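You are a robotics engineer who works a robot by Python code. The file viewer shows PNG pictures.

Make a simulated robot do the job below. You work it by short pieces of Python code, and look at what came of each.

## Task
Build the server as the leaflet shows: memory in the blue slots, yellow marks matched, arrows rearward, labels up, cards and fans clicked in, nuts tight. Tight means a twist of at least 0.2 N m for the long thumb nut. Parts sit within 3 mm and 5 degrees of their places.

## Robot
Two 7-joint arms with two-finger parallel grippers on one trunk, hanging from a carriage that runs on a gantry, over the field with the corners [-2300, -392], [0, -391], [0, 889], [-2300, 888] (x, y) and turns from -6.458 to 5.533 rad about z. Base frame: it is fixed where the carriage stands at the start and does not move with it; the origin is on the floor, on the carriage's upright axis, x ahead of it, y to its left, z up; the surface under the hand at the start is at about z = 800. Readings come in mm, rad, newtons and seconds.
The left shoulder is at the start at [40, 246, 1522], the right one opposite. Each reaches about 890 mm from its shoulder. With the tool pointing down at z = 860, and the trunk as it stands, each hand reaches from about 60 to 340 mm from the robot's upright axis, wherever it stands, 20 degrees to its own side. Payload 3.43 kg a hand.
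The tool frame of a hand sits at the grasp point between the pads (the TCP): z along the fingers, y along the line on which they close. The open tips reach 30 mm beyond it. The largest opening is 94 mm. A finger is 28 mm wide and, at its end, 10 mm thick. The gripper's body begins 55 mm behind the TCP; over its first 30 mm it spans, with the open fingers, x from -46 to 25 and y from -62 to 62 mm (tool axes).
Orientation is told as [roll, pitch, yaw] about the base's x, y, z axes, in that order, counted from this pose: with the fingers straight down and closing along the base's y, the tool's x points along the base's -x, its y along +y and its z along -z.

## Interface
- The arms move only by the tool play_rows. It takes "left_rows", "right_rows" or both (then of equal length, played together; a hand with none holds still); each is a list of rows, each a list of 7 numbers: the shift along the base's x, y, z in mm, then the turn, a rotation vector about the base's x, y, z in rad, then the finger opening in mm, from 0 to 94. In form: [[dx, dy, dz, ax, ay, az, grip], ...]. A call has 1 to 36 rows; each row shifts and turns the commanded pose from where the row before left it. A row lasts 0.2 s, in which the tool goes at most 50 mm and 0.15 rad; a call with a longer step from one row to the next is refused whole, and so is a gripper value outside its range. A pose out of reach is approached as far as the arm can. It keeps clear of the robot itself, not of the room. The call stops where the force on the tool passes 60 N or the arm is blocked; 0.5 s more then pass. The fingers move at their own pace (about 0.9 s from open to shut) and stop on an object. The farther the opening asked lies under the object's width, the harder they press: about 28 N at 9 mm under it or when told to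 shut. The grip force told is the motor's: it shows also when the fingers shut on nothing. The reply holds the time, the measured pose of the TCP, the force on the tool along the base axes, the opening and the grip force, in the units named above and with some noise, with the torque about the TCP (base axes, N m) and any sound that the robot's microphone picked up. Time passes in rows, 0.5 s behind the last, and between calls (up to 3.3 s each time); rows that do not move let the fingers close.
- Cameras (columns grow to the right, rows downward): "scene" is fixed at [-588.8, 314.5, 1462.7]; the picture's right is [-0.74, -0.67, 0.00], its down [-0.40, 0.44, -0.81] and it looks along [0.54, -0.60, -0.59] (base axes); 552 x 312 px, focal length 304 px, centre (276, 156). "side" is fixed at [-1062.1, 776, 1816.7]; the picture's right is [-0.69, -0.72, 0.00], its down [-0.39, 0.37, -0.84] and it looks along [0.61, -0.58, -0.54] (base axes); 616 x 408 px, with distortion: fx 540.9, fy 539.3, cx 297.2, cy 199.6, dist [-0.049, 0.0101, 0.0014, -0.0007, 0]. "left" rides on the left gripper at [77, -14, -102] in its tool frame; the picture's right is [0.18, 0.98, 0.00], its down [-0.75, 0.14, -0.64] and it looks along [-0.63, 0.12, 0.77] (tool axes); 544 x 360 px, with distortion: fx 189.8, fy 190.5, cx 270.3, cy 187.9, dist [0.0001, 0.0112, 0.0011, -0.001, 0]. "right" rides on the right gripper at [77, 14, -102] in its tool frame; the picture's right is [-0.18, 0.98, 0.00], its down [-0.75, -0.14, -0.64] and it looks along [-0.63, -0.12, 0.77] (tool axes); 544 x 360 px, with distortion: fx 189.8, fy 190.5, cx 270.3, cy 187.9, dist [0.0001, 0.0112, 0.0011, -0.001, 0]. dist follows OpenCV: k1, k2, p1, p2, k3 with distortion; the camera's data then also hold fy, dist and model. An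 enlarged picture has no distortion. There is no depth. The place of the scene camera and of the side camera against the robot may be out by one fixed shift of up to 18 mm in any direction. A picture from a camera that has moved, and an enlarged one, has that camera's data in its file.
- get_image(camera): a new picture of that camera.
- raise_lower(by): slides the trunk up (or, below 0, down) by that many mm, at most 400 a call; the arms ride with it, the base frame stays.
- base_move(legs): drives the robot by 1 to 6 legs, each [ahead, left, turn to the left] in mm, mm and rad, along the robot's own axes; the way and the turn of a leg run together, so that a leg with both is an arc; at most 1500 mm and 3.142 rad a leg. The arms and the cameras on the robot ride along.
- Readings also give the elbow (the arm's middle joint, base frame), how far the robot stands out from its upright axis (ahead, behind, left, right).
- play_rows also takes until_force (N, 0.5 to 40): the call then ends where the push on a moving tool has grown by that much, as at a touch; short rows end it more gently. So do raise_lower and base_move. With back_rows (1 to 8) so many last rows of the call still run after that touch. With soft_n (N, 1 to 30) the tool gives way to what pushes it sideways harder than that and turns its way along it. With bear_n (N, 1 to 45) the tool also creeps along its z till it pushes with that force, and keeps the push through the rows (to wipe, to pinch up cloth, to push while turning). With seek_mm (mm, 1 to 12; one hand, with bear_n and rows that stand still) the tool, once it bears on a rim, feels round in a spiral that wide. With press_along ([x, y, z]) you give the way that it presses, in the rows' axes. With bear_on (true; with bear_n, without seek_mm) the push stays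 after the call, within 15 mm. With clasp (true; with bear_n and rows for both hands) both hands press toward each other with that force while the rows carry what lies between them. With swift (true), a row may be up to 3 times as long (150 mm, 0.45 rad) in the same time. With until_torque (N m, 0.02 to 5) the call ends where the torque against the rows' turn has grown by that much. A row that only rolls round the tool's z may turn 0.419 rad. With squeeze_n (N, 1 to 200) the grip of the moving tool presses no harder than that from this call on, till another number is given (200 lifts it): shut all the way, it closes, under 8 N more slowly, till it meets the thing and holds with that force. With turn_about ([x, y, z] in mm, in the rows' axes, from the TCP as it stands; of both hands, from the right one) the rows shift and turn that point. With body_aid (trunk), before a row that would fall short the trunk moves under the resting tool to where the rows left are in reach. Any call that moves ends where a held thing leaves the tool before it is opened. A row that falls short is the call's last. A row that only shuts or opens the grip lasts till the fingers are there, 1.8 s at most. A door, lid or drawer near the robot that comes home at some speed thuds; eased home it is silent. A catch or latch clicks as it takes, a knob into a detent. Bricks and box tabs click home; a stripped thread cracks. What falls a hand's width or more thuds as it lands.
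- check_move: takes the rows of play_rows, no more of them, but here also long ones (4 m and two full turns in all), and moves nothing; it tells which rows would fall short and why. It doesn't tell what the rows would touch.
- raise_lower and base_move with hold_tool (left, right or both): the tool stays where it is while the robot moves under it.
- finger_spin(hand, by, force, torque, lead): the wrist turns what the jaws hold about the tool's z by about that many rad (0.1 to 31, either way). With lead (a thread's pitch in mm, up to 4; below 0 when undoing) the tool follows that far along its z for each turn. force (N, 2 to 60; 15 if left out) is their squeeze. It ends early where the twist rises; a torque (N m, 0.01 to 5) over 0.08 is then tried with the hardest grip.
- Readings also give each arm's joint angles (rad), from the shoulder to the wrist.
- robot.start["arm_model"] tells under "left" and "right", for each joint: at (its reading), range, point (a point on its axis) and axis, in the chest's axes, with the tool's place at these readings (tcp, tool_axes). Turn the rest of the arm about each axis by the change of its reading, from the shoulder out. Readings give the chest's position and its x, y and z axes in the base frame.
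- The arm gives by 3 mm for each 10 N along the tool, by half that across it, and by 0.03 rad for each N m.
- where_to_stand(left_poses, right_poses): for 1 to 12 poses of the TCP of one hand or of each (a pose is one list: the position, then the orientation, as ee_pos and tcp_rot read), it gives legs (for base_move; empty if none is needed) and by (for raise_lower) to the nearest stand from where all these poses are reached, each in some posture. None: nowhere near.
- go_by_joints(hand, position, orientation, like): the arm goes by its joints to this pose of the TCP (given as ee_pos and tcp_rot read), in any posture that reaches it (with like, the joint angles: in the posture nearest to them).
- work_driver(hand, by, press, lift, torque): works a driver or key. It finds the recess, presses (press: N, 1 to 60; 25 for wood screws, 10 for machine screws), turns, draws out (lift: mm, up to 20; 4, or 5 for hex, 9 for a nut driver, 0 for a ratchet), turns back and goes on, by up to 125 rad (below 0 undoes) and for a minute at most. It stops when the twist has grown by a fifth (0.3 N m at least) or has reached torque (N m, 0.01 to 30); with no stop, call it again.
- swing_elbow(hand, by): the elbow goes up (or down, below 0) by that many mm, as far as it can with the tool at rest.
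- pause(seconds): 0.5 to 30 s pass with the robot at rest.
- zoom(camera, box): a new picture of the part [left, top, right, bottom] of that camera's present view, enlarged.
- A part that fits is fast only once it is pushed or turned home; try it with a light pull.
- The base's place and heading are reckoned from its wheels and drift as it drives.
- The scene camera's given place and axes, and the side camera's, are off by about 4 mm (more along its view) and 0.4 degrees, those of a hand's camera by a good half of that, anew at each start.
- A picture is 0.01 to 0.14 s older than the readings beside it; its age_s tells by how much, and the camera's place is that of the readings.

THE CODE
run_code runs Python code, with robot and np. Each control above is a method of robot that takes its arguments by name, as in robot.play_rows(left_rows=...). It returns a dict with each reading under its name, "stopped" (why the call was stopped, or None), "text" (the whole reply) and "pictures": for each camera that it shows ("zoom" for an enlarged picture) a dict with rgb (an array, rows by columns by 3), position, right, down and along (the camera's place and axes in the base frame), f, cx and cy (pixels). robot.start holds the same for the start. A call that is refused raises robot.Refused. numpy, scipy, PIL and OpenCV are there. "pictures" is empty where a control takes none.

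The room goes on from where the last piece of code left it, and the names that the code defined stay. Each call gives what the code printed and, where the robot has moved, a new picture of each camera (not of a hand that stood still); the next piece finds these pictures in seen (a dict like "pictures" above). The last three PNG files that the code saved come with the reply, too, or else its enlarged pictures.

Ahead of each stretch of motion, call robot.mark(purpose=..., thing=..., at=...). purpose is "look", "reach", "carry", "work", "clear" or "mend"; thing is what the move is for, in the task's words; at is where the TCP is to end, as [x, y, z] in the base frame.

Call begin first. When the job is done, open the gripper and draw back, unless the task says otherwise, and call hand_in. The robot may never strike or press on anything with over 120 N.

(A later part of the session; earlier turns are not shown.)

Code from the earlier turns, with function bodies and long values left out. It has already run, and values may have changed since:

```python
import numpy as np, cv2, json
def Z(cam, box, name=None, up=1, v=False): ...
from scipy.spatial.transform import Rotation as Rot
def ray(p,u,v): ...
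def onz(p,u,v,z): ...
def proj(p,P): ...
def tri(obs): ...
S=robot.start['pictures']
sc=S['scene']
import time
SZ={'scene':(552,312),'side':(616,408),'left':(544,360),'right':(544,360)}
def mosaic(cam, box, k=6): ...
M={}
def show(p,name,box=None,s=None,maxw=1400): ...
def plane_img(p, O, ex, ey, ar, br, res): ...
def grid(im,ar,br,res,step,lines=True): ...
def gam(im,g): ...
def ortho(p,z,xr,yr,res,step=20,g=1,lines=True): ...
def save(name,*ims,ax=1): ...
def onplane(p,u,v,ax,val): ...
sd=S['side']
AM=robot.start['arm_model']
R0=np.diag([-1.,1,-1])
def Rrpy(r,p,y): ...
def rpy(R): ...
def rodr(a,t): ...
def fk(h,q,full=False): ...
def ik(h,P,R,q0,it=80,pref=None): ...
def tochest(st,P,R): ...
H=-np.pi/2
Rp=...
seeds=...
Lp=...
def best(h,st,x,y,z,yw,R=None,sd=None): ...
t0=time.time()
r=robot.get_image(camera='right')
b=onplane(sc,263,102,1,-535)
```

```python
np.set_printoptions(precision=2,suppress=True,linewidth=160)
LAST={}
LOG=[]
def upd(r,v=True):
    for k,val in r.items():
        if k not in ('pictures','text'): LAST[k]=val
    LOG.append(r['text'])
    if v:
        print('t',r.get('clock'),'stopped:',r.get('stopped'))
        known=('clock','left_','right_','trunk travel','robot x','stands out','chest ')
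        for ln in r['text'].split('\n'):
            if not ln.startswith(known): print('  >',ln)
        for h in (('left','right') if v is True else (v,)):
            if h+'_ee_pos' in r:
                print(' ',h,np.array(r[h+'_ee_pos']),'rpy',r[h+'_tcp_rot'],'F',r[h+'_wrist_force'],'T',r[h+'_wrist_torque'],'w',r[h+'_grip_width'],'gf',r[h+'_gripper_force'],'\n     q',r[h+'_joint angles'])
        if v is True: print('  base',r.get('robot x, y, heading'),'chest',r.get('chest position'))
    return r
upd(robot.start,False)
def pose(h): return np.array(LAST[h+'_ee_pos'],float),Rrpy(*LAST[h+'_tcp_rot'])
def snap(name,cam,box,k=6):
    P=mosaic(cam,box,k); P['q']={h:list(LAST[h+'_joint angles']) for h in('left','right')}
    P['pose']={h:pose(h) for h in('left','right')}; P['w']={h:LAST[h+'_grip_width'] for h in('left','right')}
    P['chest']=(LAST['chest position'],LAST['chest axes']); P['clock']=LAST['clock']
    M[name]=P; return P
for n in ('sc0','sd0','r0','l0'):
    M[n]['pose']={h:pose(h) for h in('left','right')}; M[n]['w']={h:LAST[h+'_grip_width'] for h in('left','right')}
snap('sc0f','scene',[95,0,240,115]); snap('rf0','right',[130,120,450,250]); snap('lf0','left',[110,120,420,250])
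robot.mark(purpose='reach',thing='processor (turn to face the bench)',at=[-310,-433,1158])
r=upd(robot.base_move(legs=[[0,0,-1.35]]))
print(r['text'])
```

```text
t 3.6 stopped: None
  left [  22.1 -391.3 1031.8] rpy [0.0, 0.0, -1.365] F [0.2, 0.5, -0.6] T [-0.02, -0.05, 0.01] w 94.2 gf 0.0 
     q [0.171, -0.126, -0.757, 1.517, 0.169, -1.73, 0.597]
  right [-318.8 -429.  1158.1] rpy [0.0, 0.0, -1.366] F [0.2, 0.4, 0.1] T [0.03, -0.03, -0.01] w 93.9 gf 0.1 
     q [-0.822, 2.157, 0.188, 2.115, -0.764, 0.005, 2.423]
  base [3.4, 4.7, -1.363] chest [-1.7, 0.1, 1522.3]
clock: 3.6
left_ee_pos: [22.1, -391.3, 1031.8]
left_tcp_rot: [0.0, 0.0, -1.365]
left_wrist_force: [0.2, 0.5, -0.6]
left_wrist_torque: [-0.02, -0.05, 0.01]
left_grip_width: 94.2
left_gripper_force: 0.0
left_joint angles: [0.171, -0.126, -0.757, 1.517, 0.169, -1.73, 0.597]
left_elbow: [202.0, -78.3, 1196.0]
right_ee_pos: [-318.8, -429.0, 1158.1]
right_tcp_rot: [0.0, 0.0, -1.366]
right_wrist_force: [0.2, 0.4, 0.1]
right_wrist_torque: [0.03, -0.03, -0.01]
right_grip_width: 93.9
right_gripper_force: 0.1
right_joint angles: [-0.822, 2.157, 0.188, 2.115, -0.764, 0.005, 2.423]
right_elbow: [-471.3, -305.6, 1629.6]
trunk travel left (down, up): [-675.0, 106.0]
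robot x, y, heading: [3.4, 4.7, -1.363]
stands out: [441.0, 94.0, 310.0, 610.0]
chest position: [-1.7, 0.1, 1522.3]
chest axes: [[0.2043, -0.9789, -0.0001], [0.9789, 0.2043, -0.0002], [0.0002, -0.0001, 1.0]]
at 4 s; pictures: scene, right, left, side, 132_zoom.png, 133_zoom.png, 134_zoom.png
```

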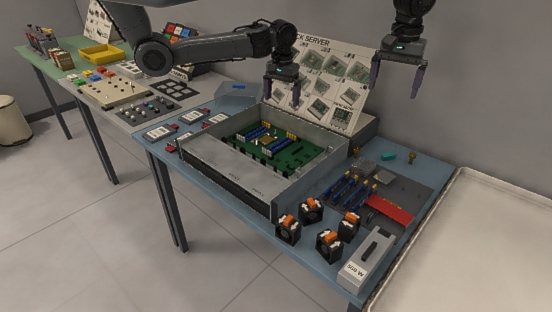

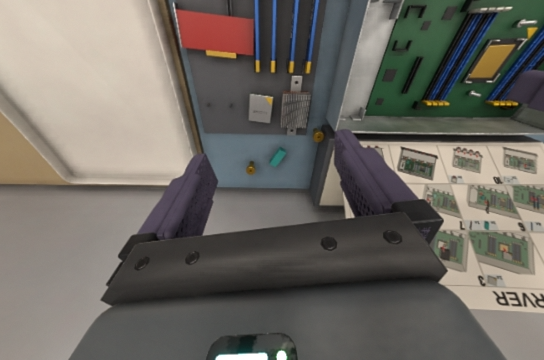

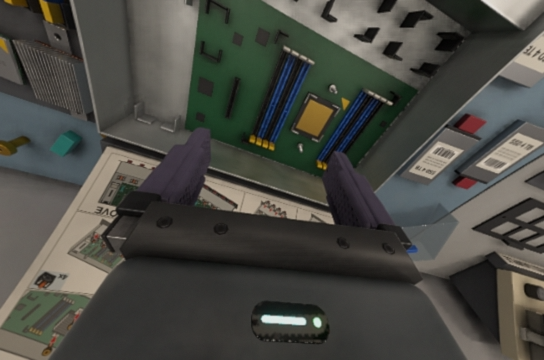

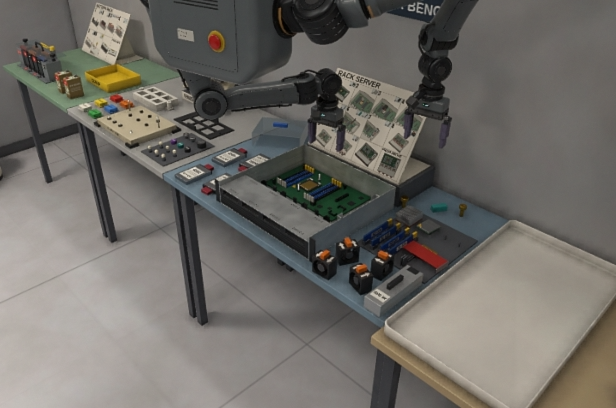

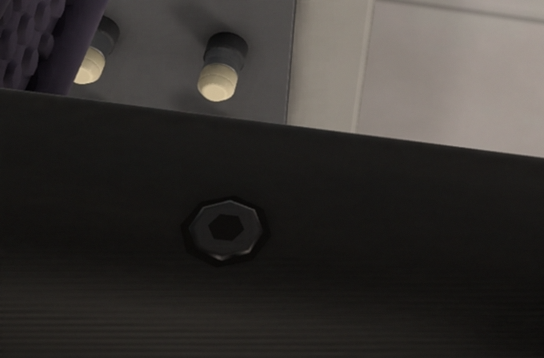

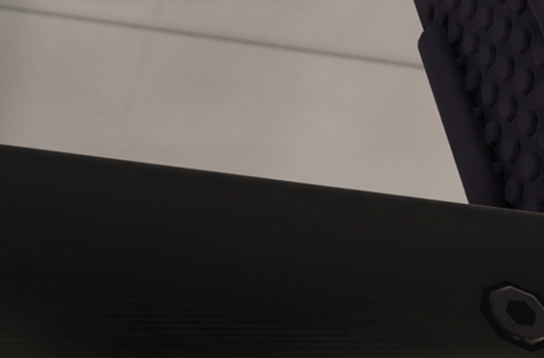

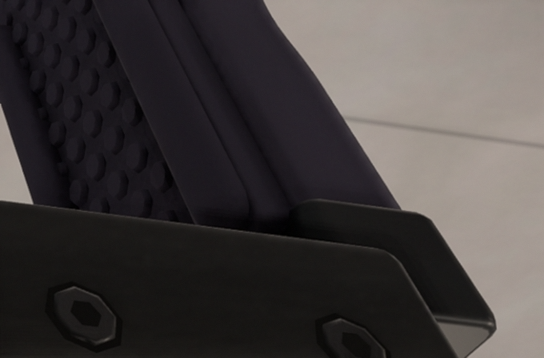

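```python
snap('l1','left',[90,0,540,200]); snap('r1','right',[165,0,544,195]); snap('sc1','scene',[255,0,440,130])
show(M['l1'],'a.png',maxw=1600); show(M['r1'],'b.png',maxw=1600)
save('c.png',ortho(M['l1'],808,(-200,280),(-540,-200),2.8,g=0.7))
```

```text
a.png scale 0.6028636021100227 (718, 1600, 3)
b.png scale 0.7171671896010757 (832, 1600, 3)
at 4 s; pictures: a.png, b.png, c.png
```

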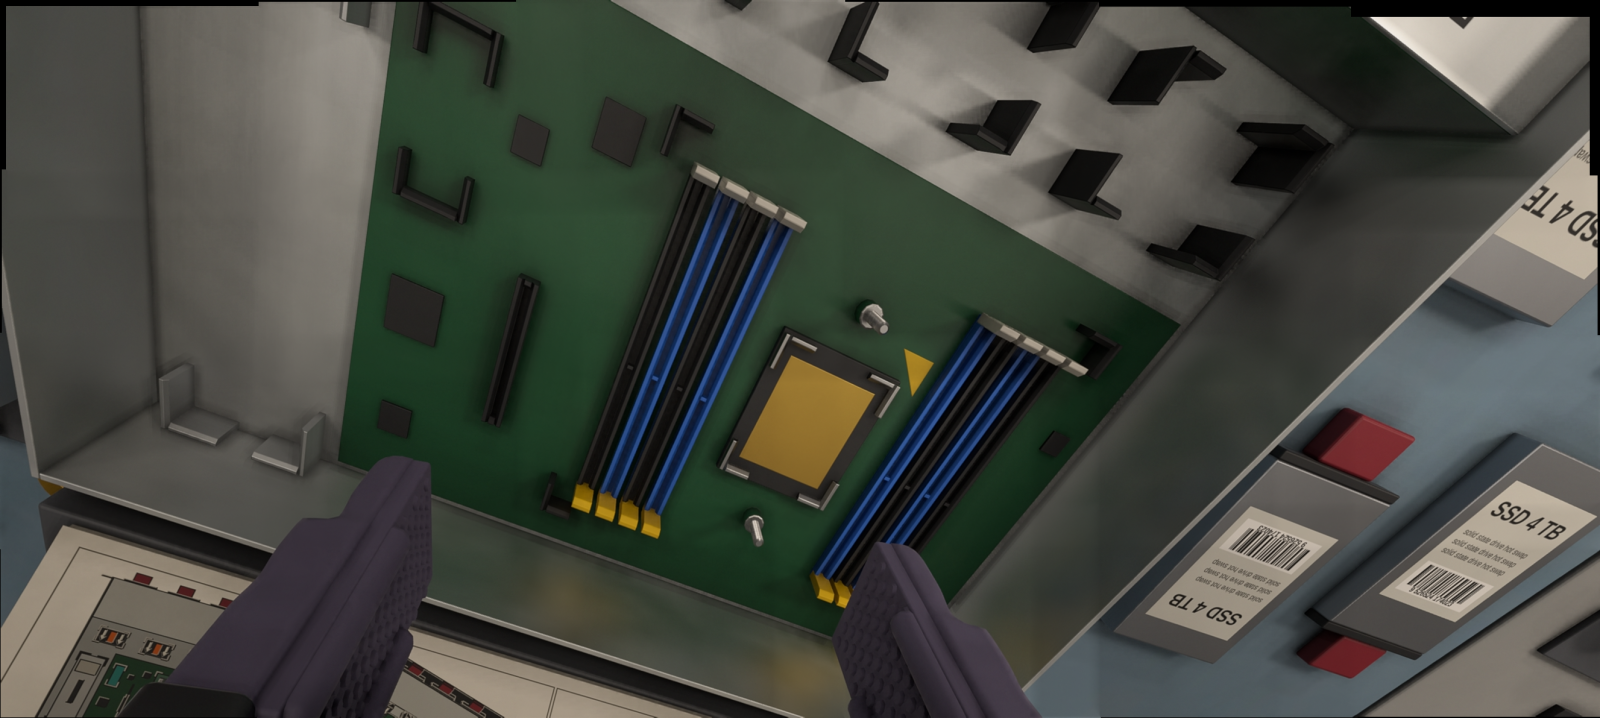

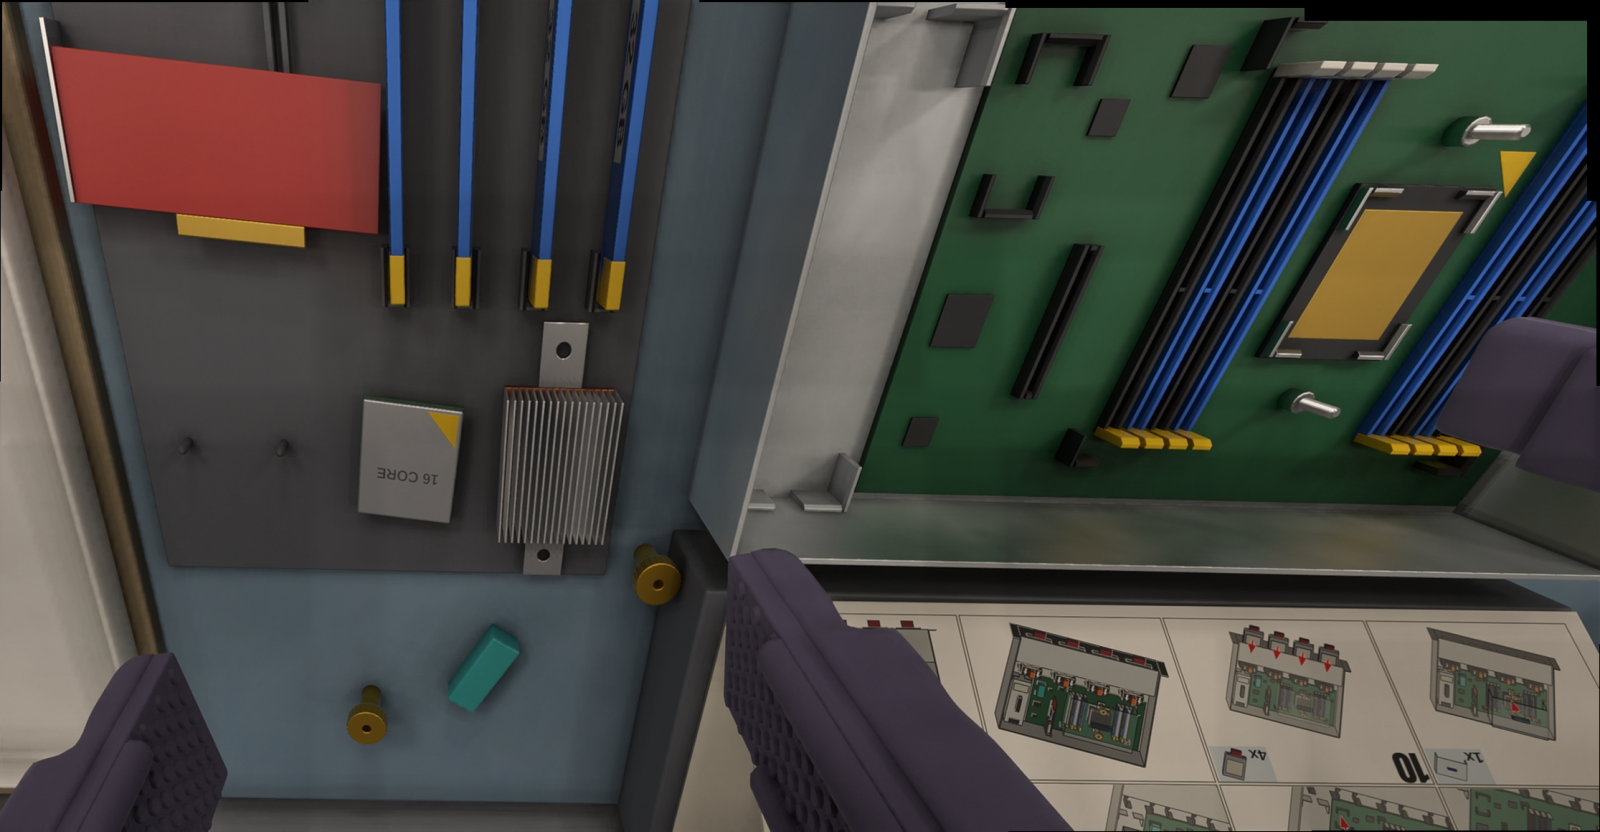

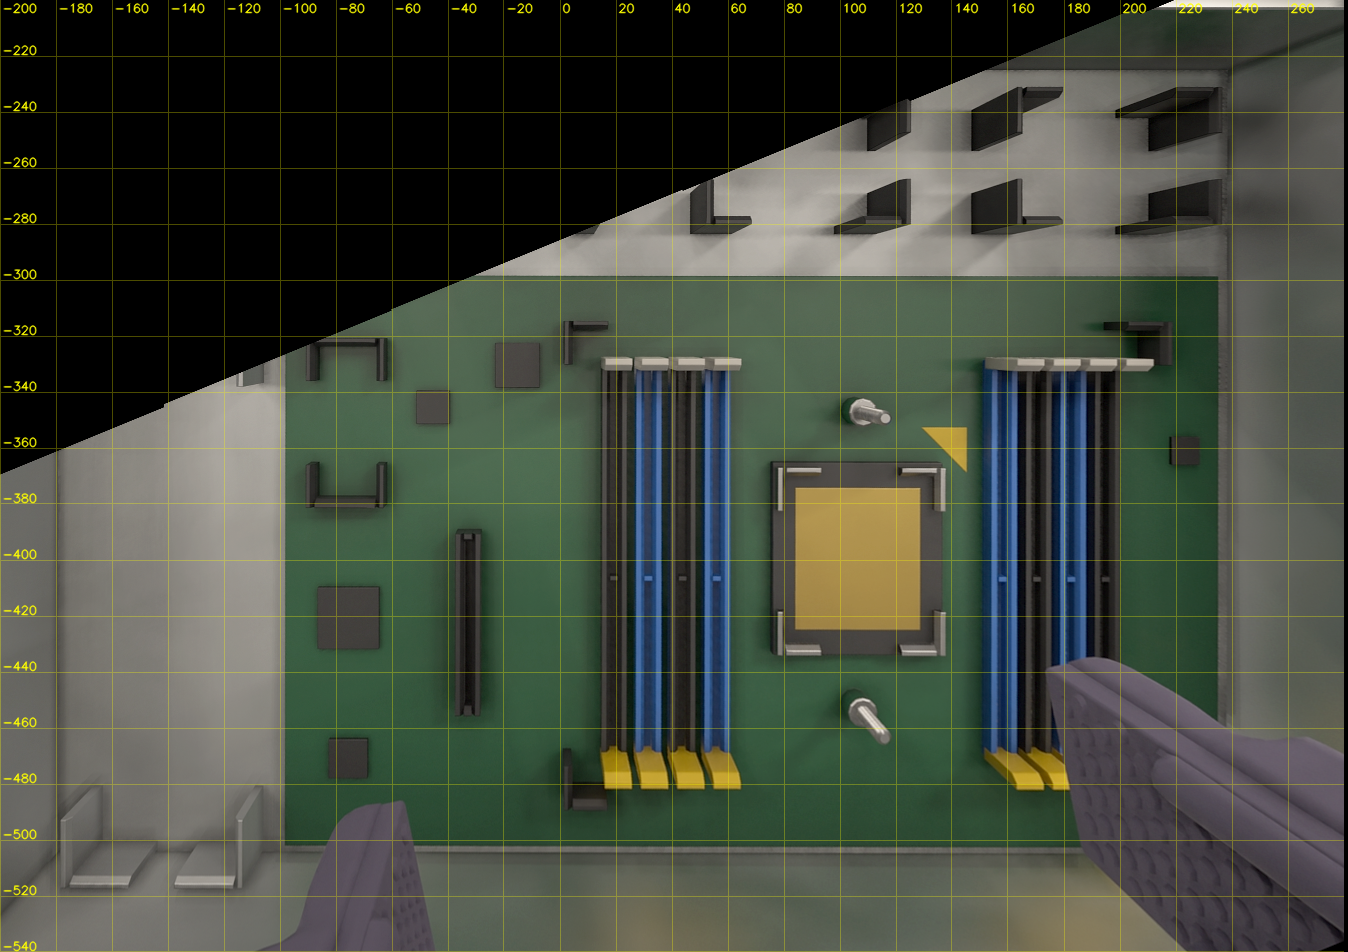

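```python
robot.mark(purpose='reach',thing='processor (step up to the bench)',at=[-319,-429,1158])
r=upd(robot.base_move(legs=[[136.5,-31,0]],hold_tool='both'))
print(r['left_elbow'],r['right_elbow'],r['chest axes'])
```

```text
t 8.7 stopped: stopped in leg 1: the robot was blocked (the scanner: something stands in the base's way); the commanded pose is now the measured one
  > stops so far: 1
  > stopped in leg 1: the robot was blocked (the scanner: something stands in the base's way); the commanded pose is now the measured one
  left [  20.7 -390.2 1032.4] rpy [0.002, 0.0, -1.363] F [0.1, -0.2, 1.0] T [0.0, -0.01, 0.01] w 94.2 gf 0.1 
     q [0.012, 0.052, -0.916, 1.801, 0.211, -1.772, 0.71]
  right [-317.7 -429.2 1159.5] rpy [0.001, 0.002, -1.363] F [-0.2, 1.0, -0.8] T [-0.01, 0.03, 0.0] w 93.9 gf 0.1 
     q [-0.621, 2.005, -0.03, 2.393, -0.827, -0.211, 2.447]
  base [-0.3, -97.0, -1.364] chest [-2.3, -96.3, 1521.1]
[243.8, -107.8, 1182.5] [-513.0, -354.4, 1617.9] [[0.2058, -0.9786, 0.0], [0.9786, 0.2058, 0.0], [0.0, 0.0, 1.0]]
at 9 s; pictures: scene, side
```

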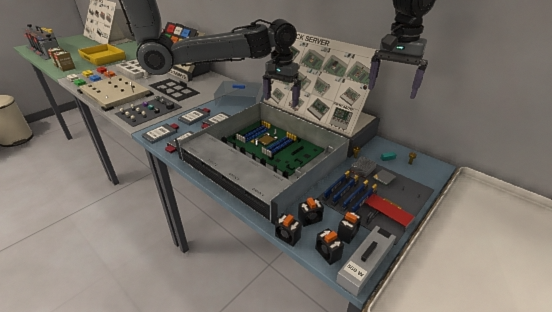

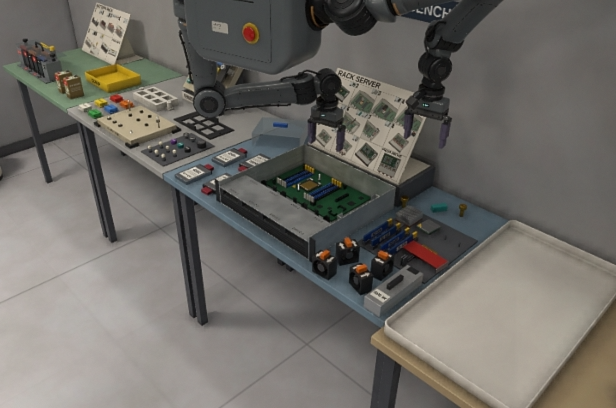

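```python
for st in [(-2,-96,1521,-1.364),(-2,-96,1490,-1.364)]:
    o=[]
    for h,D in (('right',Rp),('left',Lp)):
        for n,v in D.items():
            r=best(h,st,*v); o.append('%s %s'%(n,'NO' if r is None else '%.2f'%r[2].min()))
    print(st,' | '.join(o))
snap('l2','left',[90,0,540,200]); snap('r2','right',[165,0,544,195])
xr=(-120,160);yr=(-520,-320)
save('a.png',np.concatenate([ortho(M['l1'],808,xr,yr,2.5,g=0.7),ortho(M['l2'],808,xr,yr,2.5,g=0.7)],1),np.concatenate([ortho(M['r1'],808,xr,yr,2.5,g=0.7),ortho(M['r2'],808,xr,yr,2.5,g=0.7)],1),ax=0)
for n in ('l1','l2','r1','r2'):
    p=M[n];h=p['cam'];P,R=p['pose'][h]
    print(n,R.T@(p['position']-P),R.T@p['along']*1000,R.T@p['right']*1000)
```

```text
(-2, -96, 1521, -1.364) cpu 0.61 | sock 0.35 | nut1 0.49 | nut2 0.65 | stud 0.34 | dimm 0.81 | slot 0.16 | slotHi 0.23 | psu 0.50 | psuHi 0.40 | fan1 0.50 | fan1Hi 0.23 | fanP 0.25 | fanP4 0.30 | baf 0.48 | bafP 0.43 | bafHi 0.27 | card 0.27 | cardHi 0.20
(-2, -96, 1490, -1.364) cpu 0.52 | sock 0.37 | nut1 0.42 | nut2 0.62 | stud 0.34 | dimm 0.70 | slot 0.20 | slotHi 0.23 | psu 0.50 | psuHi 0.31 | fan1 0.46 | fan1Hi 0.13 | fanP 0.27 | fanP4 0.20 | baf 0.49 | bafP 0.46 | bafHi 0.18 | card 0.29 | cardHi 0.12
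l1 [  78.44  -15.6  -103.1 ] [-631.41  117.86  766.4 ] [183.08 983.06  -0.4 ]
l2 [  77.56  -14.31 -102.53] [-632.6   116.19  765.73] [183.53 983.11   2.37]
r1 [  75.95   13.94 -102.  ] [-632.1  -117.09  765.9 ] [-183.26  983.08   -1.  ]
r2 [  76.98   13.53 -100.63] [-632.91 -119.07  764.92] [-184.54  982.87    0.21]
at 9 s; pictures: a.png
```

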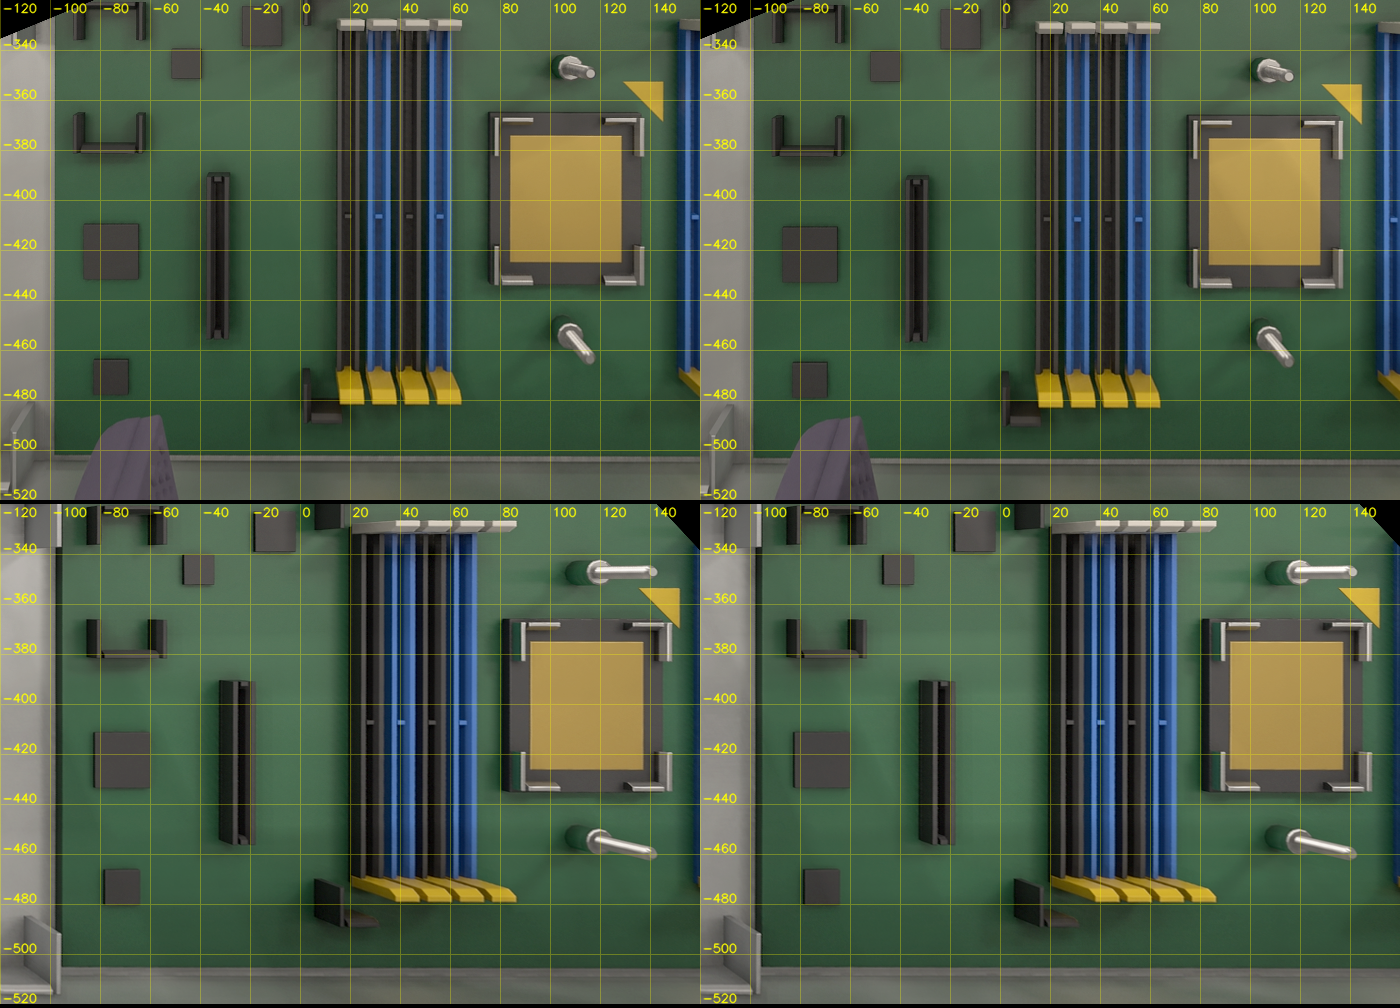

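```python
xr=(-520,-160);yr=(-690,-300)
save('a.png',ortho(M['r2'],815,xr,yr,2.1,g=0.7),ortho(M['sc0'],815,xr,yr,2.1,g=0.7))
# leaflet plane
eyL=np.array([0,-0.5,0.866]);OL=np.array([0,-535,878.])
save('b.png',*[grid(plane_img(M[n],OL,[-1,0,0],eyL,(-260,200),(0,200),2),(-260,200),(0,200),2,20) for n in ('r2','sc0','sd0')],ax=0)
```

```text
at 9 s; pictures: a.png, b.png
```

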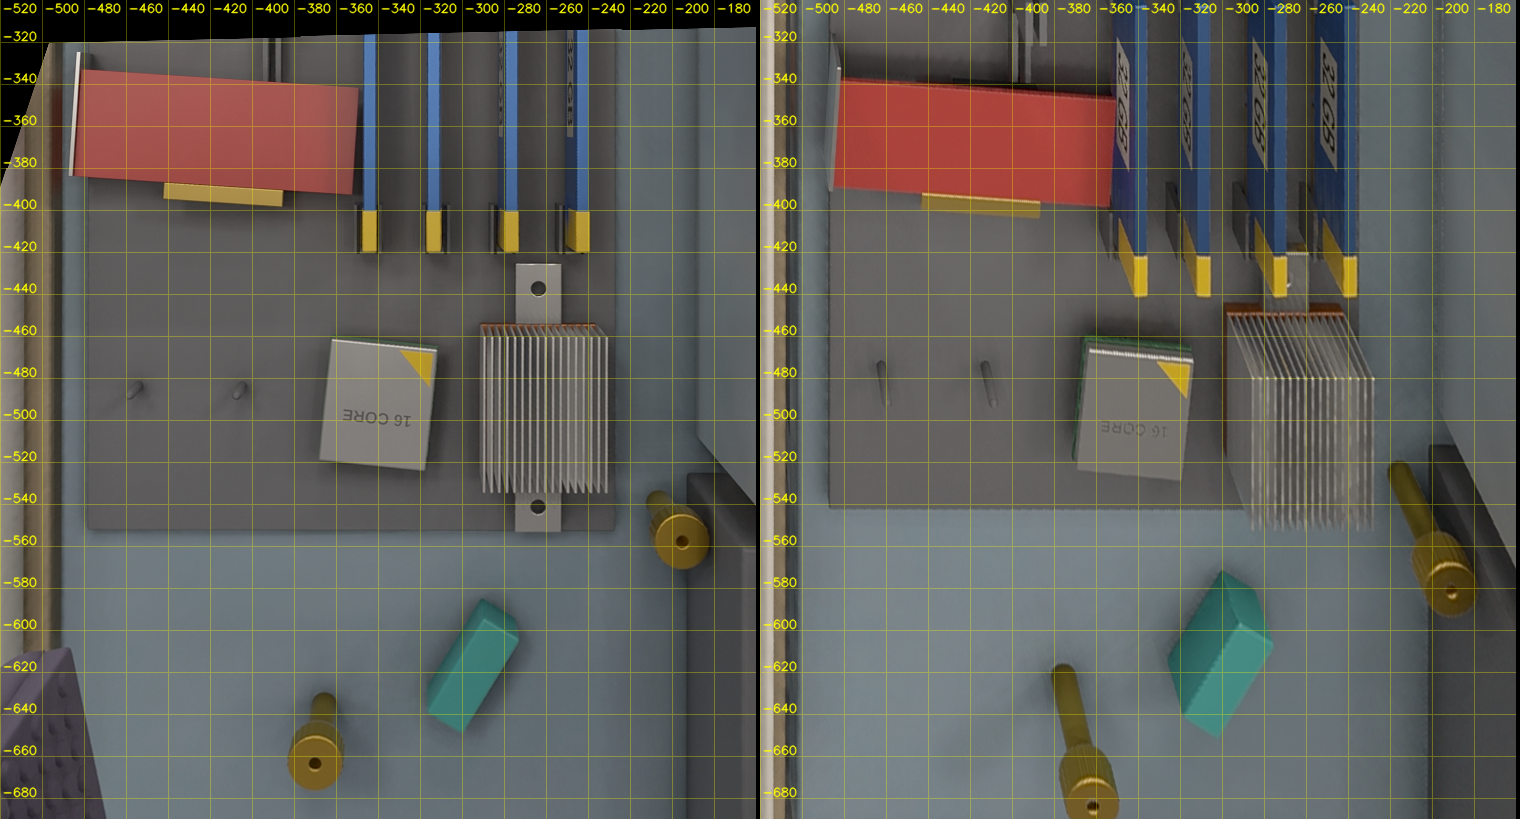

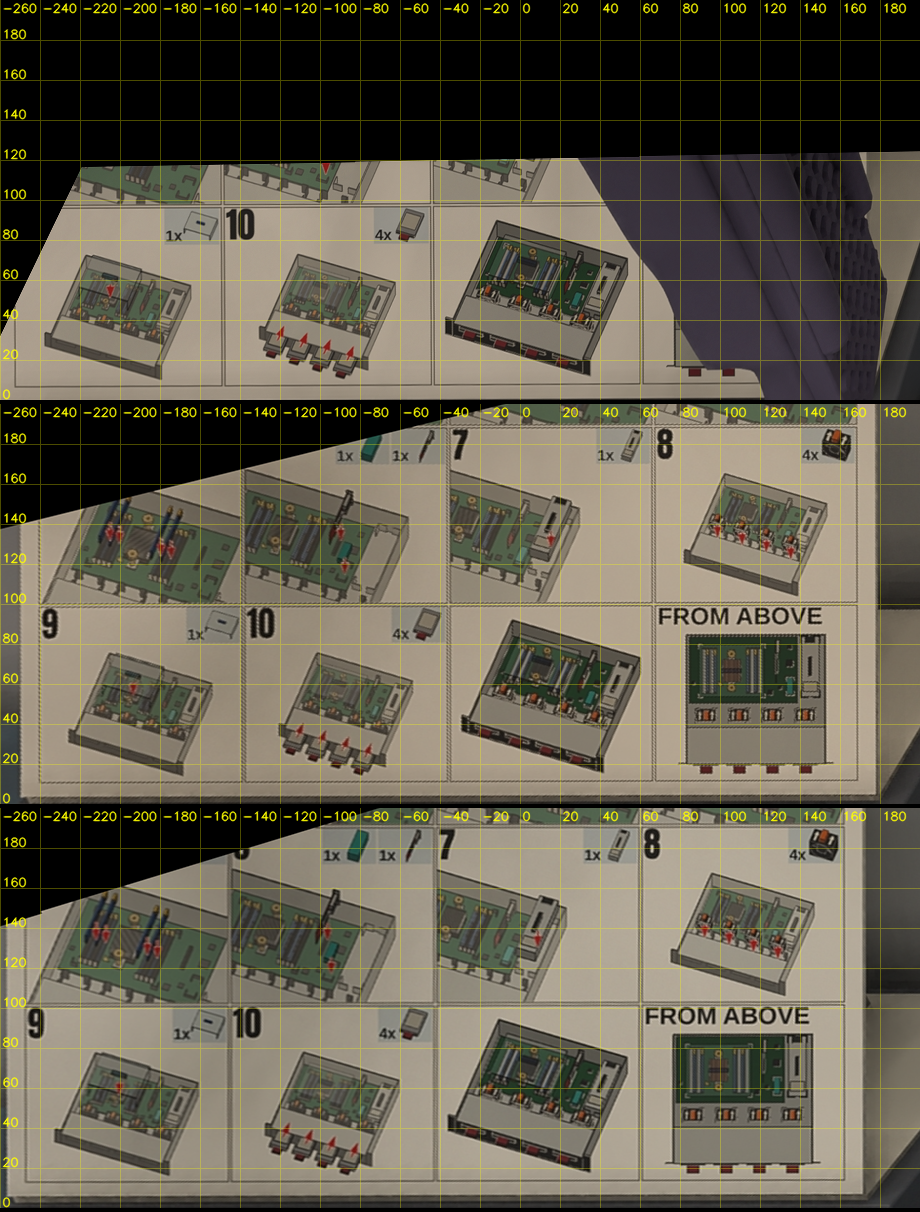

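```python
from scipy.optimize import least_squares
from scipy.sparse import lil_matrix
def camR(p):
    R=np.stack([p['right'],p['down'],p['along']],1).astype(float); u,s,vt=np.linalg.svd(R); return u@vt
def prep(p,epoch=2):
    if 'raw' not in p: p['raw']=(np.array(p['position'],float),camR(p)); p['epoch']=epoch
for n,p in M.items(): prep(p,0 if n in('sc0','sd0','r0','l0','sc0f','rf0','lf0') else 1 if n in('l1','r1','sc1') else 2)
CAL={c:np.zeros(6) for c in SZ}; EP={0:np.zeros(3),1:np.zeros(3),2:np.zeros(3)}; DV={}
CUR=[2]
def rv(v): return Rot.from_rotvec(v).as_matrix()
def corr(p,cal=None,ep=None,dv=None):
    t,R=p['raw']; c=CAL[p['cam']] if cal is None else cal
    t=t+R@c[:3]; R=R@rv(c[3:]/1000)
    if p['cam'] in('left','right'):
        e=EP[p['epoch']] if ep is None else ep
        Rz=rv([0,0,e[2]/1000]); t=Rz@t+[e[0],e[1],0]; R=Rz@R
        if dv is not None: t=t+dv[:3]; R=rv(dv[3:]/1000)@R
    return t,R
def setpose(n):
    p=M[n]; t,R=corr(p,dv=DV.get(n)); p['position']=t; p['right'],p['down'],p['along']=R.T
FE={}
EX=np.array([1.,0,0]);EY=np.array([0,1.,0]);EZ=np.array([0,0,1.])
def addf(name,P,ref,hs,ex=EX,ey=EY,views=None):
    FE[name]=dict(P=np.array(P,float),ref=ref,hs=hs,ex=np.array(ex,float),ey=np.array(ey,float),obs={ref:proj(M[ref],P)[0]},views=views)
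def patch(n,P,ex,ey,hs,res):
    im=plane_img(M[n],P,ex,ey,(-hs,hs),(-hs,hs),res).astype(np.float32); return im
def feat_img(im,s):
    im=cv2.GaussianBlur(im,(0,0),s); return np.log(im+12)
def match(fn,n,search=8,res=5,thr=0.8,v=False):
    f=FE[fn]; ref=f['ref']; nrm=np.cross(f['ex'],f['ey'])
    o,d=ray(M[ref],*f['obs'][ref]); Pr=o+d*((f['P']-o)@nrm)/(d@nrm)
    p=M[n]; uv=proj(p,Pr)[0]; h,w=p['rgb'].shape[:2]
    if (Pr-p['position'])@p['along']<20 or not(10<uv[0]<w-10 and 10<uv[1]<h-10): return None
    T=feat_img(patch(ref,Pr,f['ex'],f['ey'],f['hs'],res),1.5); I=feat_img(patch(n,Pr,f['ex'],f['ey'],f['hs']+search,res),1.0)
    c=cv2.matchTemplate(I,T,cv2.TM_CCOEFF_NORMED); j,i=np.unravel_index(np.argmax(c),c.shape)
    if c[j,i]<thr or i in(0,c.shape[1]-1) or j in(0,c.shape[0]-1):
        if v: print(fn,n,'fail %.2f'%c[j,i])
        return None
    dx=0.5*(c[j,i-1]-c[j,i+1])/(c[j,i-1]-2*c[j,i]+c[j,i+1]); dy=0.5*(c[j-1,i]-c[j+1,i])/(c[j-1,i]-2*c[j,i]+c[j+1,i])
    a=(i+dx-(c.shape[1]-1)/2)/res; b=-(j+dy-(c.shape[0]-1)/2)/res
    if v: print(fn,n,'%.2f'%c[j,i],round(a,2),round(b,2))
    return proj(p,Pr+a*f['ex']+b*f['ey'])[0]
def matchall(views,feats=None,search=8,thr=0.8,v=False):
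    for fn in feats or FE:
        f=FE[fn]
        for n in views:
            if n==f['ref'] or (f['views'] and not f['views'](n)): continue
            uv=match(fn,n,search,thr=thr,v=v)
            if uv is not None: f['obs'][n]=uv
            else: f['obs'].pop(n,None)
EXTRA=[]
def BA(v=True):
    fs=[k for k in FE if len(FE[k]['obs'])>=2]
    vs=sorted({n for k in fs for n in FE[k]['obs']}); hv=[n for n in vs if M[n]['cam'] in('left','right')]
    cams=list(CAL); eps=[e for e in EP if e!=2]
    x0=np.concatenate([CAL[c] for c in cams]+[EP[e] for e in eps]+[DV.get(n,np.zeros(6)) for n in hv]+[FE[k]['P'] for k in fs])
    o1=24;o2=o1+3*len(eps);o3=o2+6*len(hv)
    ob={n:([i for i,k in enumerate(fs) if n in FE[k]['obs']],np.array([FE[k]['obs'][n] for k in fs if n in FE[k]['obs']])) for n in vs}
    def res(x,det=False):
        cal={c:x[6*i:6*i+6] for i,c in enumerate(cams)}; ep={e:x[o1+3*i:o1+3*i+3] for i,e in enumerate(eps)}; ep[2]=np.zeros(3)
        P=x[o3:].reshape(-1,3); out=[];D={}
        for n in vs:
            p=M[n]; dv=x[o2+6*hv.index(n):][:6] if n in hv else None
            t,R=corr(p,cal[p['cam']],ep[p['epoch']],dv); idx,uv=ob[n]
            Q=(P[idx]-t)@R; e=(Q[:,:2]/Q[:,2:]*p['f']+[p['cx'],p['cy']]-uv)
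            D[n]=e*Q[:,2:]/p['f']
            e=e/np.sqrt(0.4**2+(0.08*p['f']/Q[:,2:])**2); m=np.linalg.norm(e,axis=1,keepdims=True)+1e-9
            out.append((e*np.sqrt(2*4*(np.sqrt(1+m*m/4)-1))/m).ravel())
        for c in cams: out.append(cal[c]/(np.array([2,2,2,3,3,3.]) if c in('left','right') else np.array([10,10,10,7,7,7.])))
        for e in eps: out.append(ep[e]/np.array([2,2,3.]))
        out.append((x[o2:o3].reshape(-1,6)/np.array([.35,.35,.35,1,1,1.])).ravel())
        for fn in EXTRA: out.append(np.atleast_1d(fn(cal,dict(zip(fs,P)))))
        return D if det else np.concatenate(out)
    s=least_squares(res,x0,method='lm' if len(res(x0))>=len(x0) else 'trf'); x=s.x
    sig=np.sqrt(np.diag(np.linalg.pinv(s.jac.T@s.jac)))
    for i,c in enumerate(cams): CAL[c]=x[6*i:6*i+6]
    for i,e in enumerate(eps): EP[e]=x[o1+3*i:o1+3*i+3]
    for i,n in enumerate(hv): DV[n]=x[o2+6*i:][:6]
    for i,k in enumerate(fs): FE[k]['P']=x[o3+3*i:][:3]; FE[k]['sig']=sig[o3+3*i:][:3]
    for n in M: setpose(n)
    if v:
        print('cost',round(s.cost,1),'n',len(s.fun)-len(x))
        for i,c in enumerate(cams): print(c,CAL[c],'+-',sig[6*i:6*i+6])
        print({e:EP[e] for e in eps})
        D=res(x,True)
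        for n in vs:
            e=np.linalg.norm(D[n],axis=1); print(' ',n,len(e),'rms %.2f'%np.sqrt((e**2).mean()),'worst',fs[ob[n][0][np.argmax(e)]],'%.2f'%e.max(),DV.get(n,''))
addf('tri',(139,-359,808),'l2',9)
addf('pad_fl',(84.5,-376,811),'l2',3);addf('pad_br',(127,-425,811),'l2',3);addf('pad_bl',(84,-425,811),'l2',3);addf('pad_fr',(127,-376,811),'l2',3)
addf('chip1',(-76,-422,809),'l2',14);addf('chip2',(-76,-472,809),'l2',10);addf('chip3',(-46,-346,809),'l2',9)
addf('d1a',(336,-210,815),'r0',14);addf('d1b',(335,-172,815),'r0',14);addf('d2a',(461,-122,815),'r0',14);addf('d2b',(448,-160,815),'r0',14)
addf('d3a',(380,-402,815),'r0',14);addf('d3b',(378,-362,815),'r0',14);addf('d4a',(473,-300,815),'r0',14);addf('d4b',(463,-340,815),'r0',14)
addf('cputri',(-341,-475,818),'r2',6.5);addf('cputxt',(-361,-499,818),'r2',14)
addf('card1',(-407,-393,819),'r2',6);addf('card2',(-461,-390,819),'r2',6)
for k,(a,b) in dict(lf1=(-140,88),lf2=(-205,50),lf3=(-100,40),lf4=(10,50),lf5=(-55,88)).items():
    addf(k,OL+np.array([-a,0,0])+b*eyL,'r2',16,[-1,0,0],eyL)
for k,f in FE.items():
    if k.startswith('pad'): f['views']=lambda n:False
V=['sc0','sd0','r0','l0','l1','r1','l2','r2']
matchall(V,search=16,thr=0.75)
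for k,f in FE.items(): print(k,list(f['obs']))
BA()
for k,f in FE.items():
    if k.startswith('pad'): f['views']=None
matchall(V,search=3,thr=0.75); BA()
for k,f in FE.items(): print(k,f['P'],f.get('sig'),list(f['obs']))
```

```text
tri ['l2', 'sc0', 'sd0', 'l1', 'r1', 'r2']
pad_fl ['l2']
pad_br ['l2']
pad_bl ['l2']
pad_fr ['l2']
chip1 ['l2', 'l1']
chip2 ['l2', 'l1']
chip3 ['l2', 'l1']
d1a ['r0', 'l0']
d1b ['r0', 'l0']
d2a ['r0', 'sc0', 'sd0', 'l0']
d2b ['r0', 'sc0', 'sd0', 'l0']
d3a ['r0', 'sc0', 'sd0', 'l1', 'l2']
d3b ['r0', 'sd0', 'l0', 'l1', 'l2']
d4a ['r0', 'sc0', 'sd0', 'l0', 'l1', 'l2']
d4b ['r0', 'sd0', 'l0', 'l1', 'l2']
cputri ['r2', 'sd0', 'r1']
cputxt ['r2', 'sd0', 'r1']
card1 ['r2', 'r1']
card2 ['r2', 'sc0', 'r1']
lf1 ['r2', 'sc0', 'sd0', 'r1']
lf2 ['r2', 'sc0', 'sd0', 'r1']
lf3 ['r2', 'sc0', 'sd0', 'r1']
lf4 ['r2', 'sc0', 'sd0', 'r1']
lf5 ['r2', 'sc0', 'sd0', 'r1']
cost 105.2 n 89
scene [  7.09 -15.37  -2.64 -10.76  -3.44  -5.7 ] +- [3.41 2.78 3.2  2.04 2.85 1.47]
side [  4.1  -16.08  -2.97  -9.56   0.87  -4.43] +- [4.81 4.   5.81 1.9  2.54 1.46]
left [-0.8   2.76 -2.22  0.92 -2.2  -1.19] +- [1.18 1.41 1.48 2.06 1.42 1.62]
right [-1.23 -4.    2.68 -6.1   2.13  1.58] +- [1.43 1.49 1.39 1.97 1.84 1.65]
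{0: array([ 1.03, -0.88, -0.64]), 1: array([-0.17, -0.24, -0.5 ])}
  l0 7 rms 0.07 worst d4a 0.14 [-0.19  0.09  0.1   0.12  0.68 -0.14]
  l1 8 rms 0.04 worst tri 0.09 [-0.14 -0.35 -0.02 -0.9   0.05  0.39]
  l2 8 rms 0.04 worst tri 0.05 [ 0.07  0.12  0.03  0.21  0.23 -0.31]
  r0 8 rms 0.08 worst d3b 0.15 [ 0.22 -0.12  0.05 -0.09 -0.73 -0.48]
  r1 10 rms 0.24 worst cputri 0.61 [ 0.13  0.35 -0.44 -0.48 -0.52  0.42]
  r2 10 rms 0.17 worst cputxt 0.33 [-0.1  -0.07  0.25  0.54  0.28  0.08]
  sc0 11 rms 0.34 worst tri 0.76 
  sd0 14 rms 1.43 worst cputxt 4.60 
cost 98.6 n 94
scene [  4.68 -15.38  -2.69 -10.87  -1.62  -5.68] +- [2.78 2.72 3.09 1.99 2.34 1.47]
side [  0.05 -13.47  -2.85  -8.34   2.85  -4.48] +- [4.57 3.89 5.8  1.85 2.42 1.45]
left [-0.62  2.74 -2.21  1.53 -2.36 -1.39] +- [1.17 1.41 1.48 2.03 1.41 1.61]
right [-0.94 -3.57  2.9  -5.04  2.12  0.94] +- [1.43 1.49 1.38 1.95 1.81 1.64]
{0: array([ 0.84, -0.44, -1.44]), 1: array([-0.38, -0.42, -0.08])}
  l0 7 rms 0.05 worst d4a 0.11 [-0.15  0.09  0.09 -0.01  0.65  0.  ]
  l1 12 rms 0.03 worst tri 0.06 [-0.13 -0.29 -0.01 -0.78 -0.01  0.19]
  l2 12 rms 0.02 worst d3a 0.04 [ 0.07  0.1   0.02  0.19  0.22 -0.24]
  r0 8 rms 0.06 worst d4a 0.11 [ 0.18 -0.1   0.06 -0.02 -0.66 -0.63]
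  r1 9 rms 0.39 worst cputri 0.92 [0.12 0.28 0.22 0.2  0.31 0.52]
  r2 9 rms 0.23 worst cputri 0.51 [-0.09 -0.06 -0.42 -0.1  -0.45  0.18]
  sc0 12 rms 0.35 worst tri 0.67 
  sd0 14 rms 1.11 worst cputxt 3.23 
tri [ 136.58 -359.34  813.4 ] [1.52 1.43 2.18] ['l2', 'sc0', 'sd0', 'l1', 'r1', 'r2']
pad_fl [  81.21 -375.41  820.95] [17.28 10.84 60.09] ['l2', 'l1']
pad_br [ 121.51 -422.4   823.79] [25.82 20.42 61.75] ['l2', 'l1']
pad_bl [  80.59 -423.28  821.21] [18.87 21.82 65.99] ['l2', 'l1']
pad_fr [ 124.42 -376.13  816.92] [24.21 10.46 57.9 ] ['l2', 'l1']
chip1 [ -79.06 -425.07  804.72] [18.1  27.83 87.13] ['l2', 'l1']
chip2 [ -76.81 -471.05  815.74] [19.43 44.2  93.54] ['l2', 'l1']
chip3 [ -46.34 -345.8   821.2 ] [ 7.78  5.89 66.83] ['l2', 'l1']
d1a [ 337.94 -212.43  814.19] [2.05 1.43 2.16] ['r0', 'l0']
d1b [ 337.02 -174.62  814.09] [2.04 1.42 2.17] ['r0', 'l0']
d2a [ 462.37 -124.97  814.71] [2.46 1.6  2.18] ['r0', 'sc0', 'sd0', 'l0']
d2b [ 449.31 -162.79  814.73] [2.42 1.57 2.17] ['r0', 'sc0', 'sd0', 'l0']
d3a [ 381.17 -403.14  814.79] [2.29 1.72 2.19] ['r0', 'sc0', 'sd0', 'l1', 'l2']
d3b [ 379.42 -363.45  814.61] [2.25 1.64 2.17] ['r0', 'sd0', 'l0', 'l1', 'l2']
d4a [ 473.95 -302.    814.49] [2.55 1.65 2.18] ['r0', 'sc0', 'sd0', 'l0', 'l1', 'l2']
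d4b [ 463.92 -341.76  814.6 ] [2.54 1.69 2.18] ['r0', 'sd0', 'l0', 'l1', 'l2']
cputri [-340.37 -471.22  831.01] [1.55 1.72 2.22] ['r2', 'sd0', 'r1']
cputxt [-360.6  -500.35  813.83] [1.62 1.83 2.22] ['r2', 'sd0', 'r1', 'sc0']
card1 [-322.81 -350.63 1250.54] [ 2.71  1.89 12.34] ['r2']
card2 [-454.3  -389.82  833.69] [1.8 1.6 2.2] ['r2', 'sc0', 'r1']
lf1 [ 119.14 -569.05  965.61] [1.71 1.98 1.85] ['r2', 'sc0', 'sd0', 'r1']
lf2 [ 183.41 -551.81  932.76] [1.85 1.96 1.94] ['r2', 'sc0', 'sd0', 'r1']
lf3 [  81.16 -546.41  925.45] [1.57 1.89 1.91] ['r2', 'sc0', 'sd0', 'r1']
lf4 [ -26.57 -549.54  936.22] [1.4  1.86 1.88] ['r2', 'sc0', 'sd0', 'r1']
lf5 [  35.82 -567.82  967.13] [1.53 1.94 1.83] ['r2', 'sc0', 'sd0', 'r1']
at 9 s; pictures: none, as the robot has not moved
```

```python
def sheet(feats,views,hs=None,px=150):
    rows=[]
    for k in feats:
        f=FE[k]; h=hs or f['hs']+4; row=[]
        for n in views:
            im=gam(np.clip(patch(n,f['P'],f['ex'],f['ey'],h,px/2/h),0,255).astype(np.uint8),0.7)[:px,:px].copy()
            cv2.drawMarker(im,(px//2,px//2),(255,0,0) if n in f['obs'] else (0,255,255),cv2.MARKER_CROSS,12,1)
            cv2.putText(im,k+' '+n,(2,10),0,0.4,(255,255,255),1); row.append(im)
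        rows.append(np.concatenate(row,1))
    return np.concatenate(rows,0)
for k,z in dict(cputri=822,cputxt=822,card1=826,card2=826,pad_fl=816,pad_br=816,pad_bl=816,pad_fr=816,chip1=813,chip2=813,chip3=813).items():
    f=FE[k]; f['P']=onz(M[f['ref']],*f['obs'][f['ref']],z)
save('a.png',sheet(['tri','pad_fl','pad_br','chip1','chip2','chip3'],['l2','r2','sc0','sd0'],hs=16,px=170),sheet(['cputri','cputxt','card1','card2','lf1','d4a'],['r2','sc0','sd0','l2'],hs=20,px=170))
```

```text
at 9 s; pictures: a.png
```

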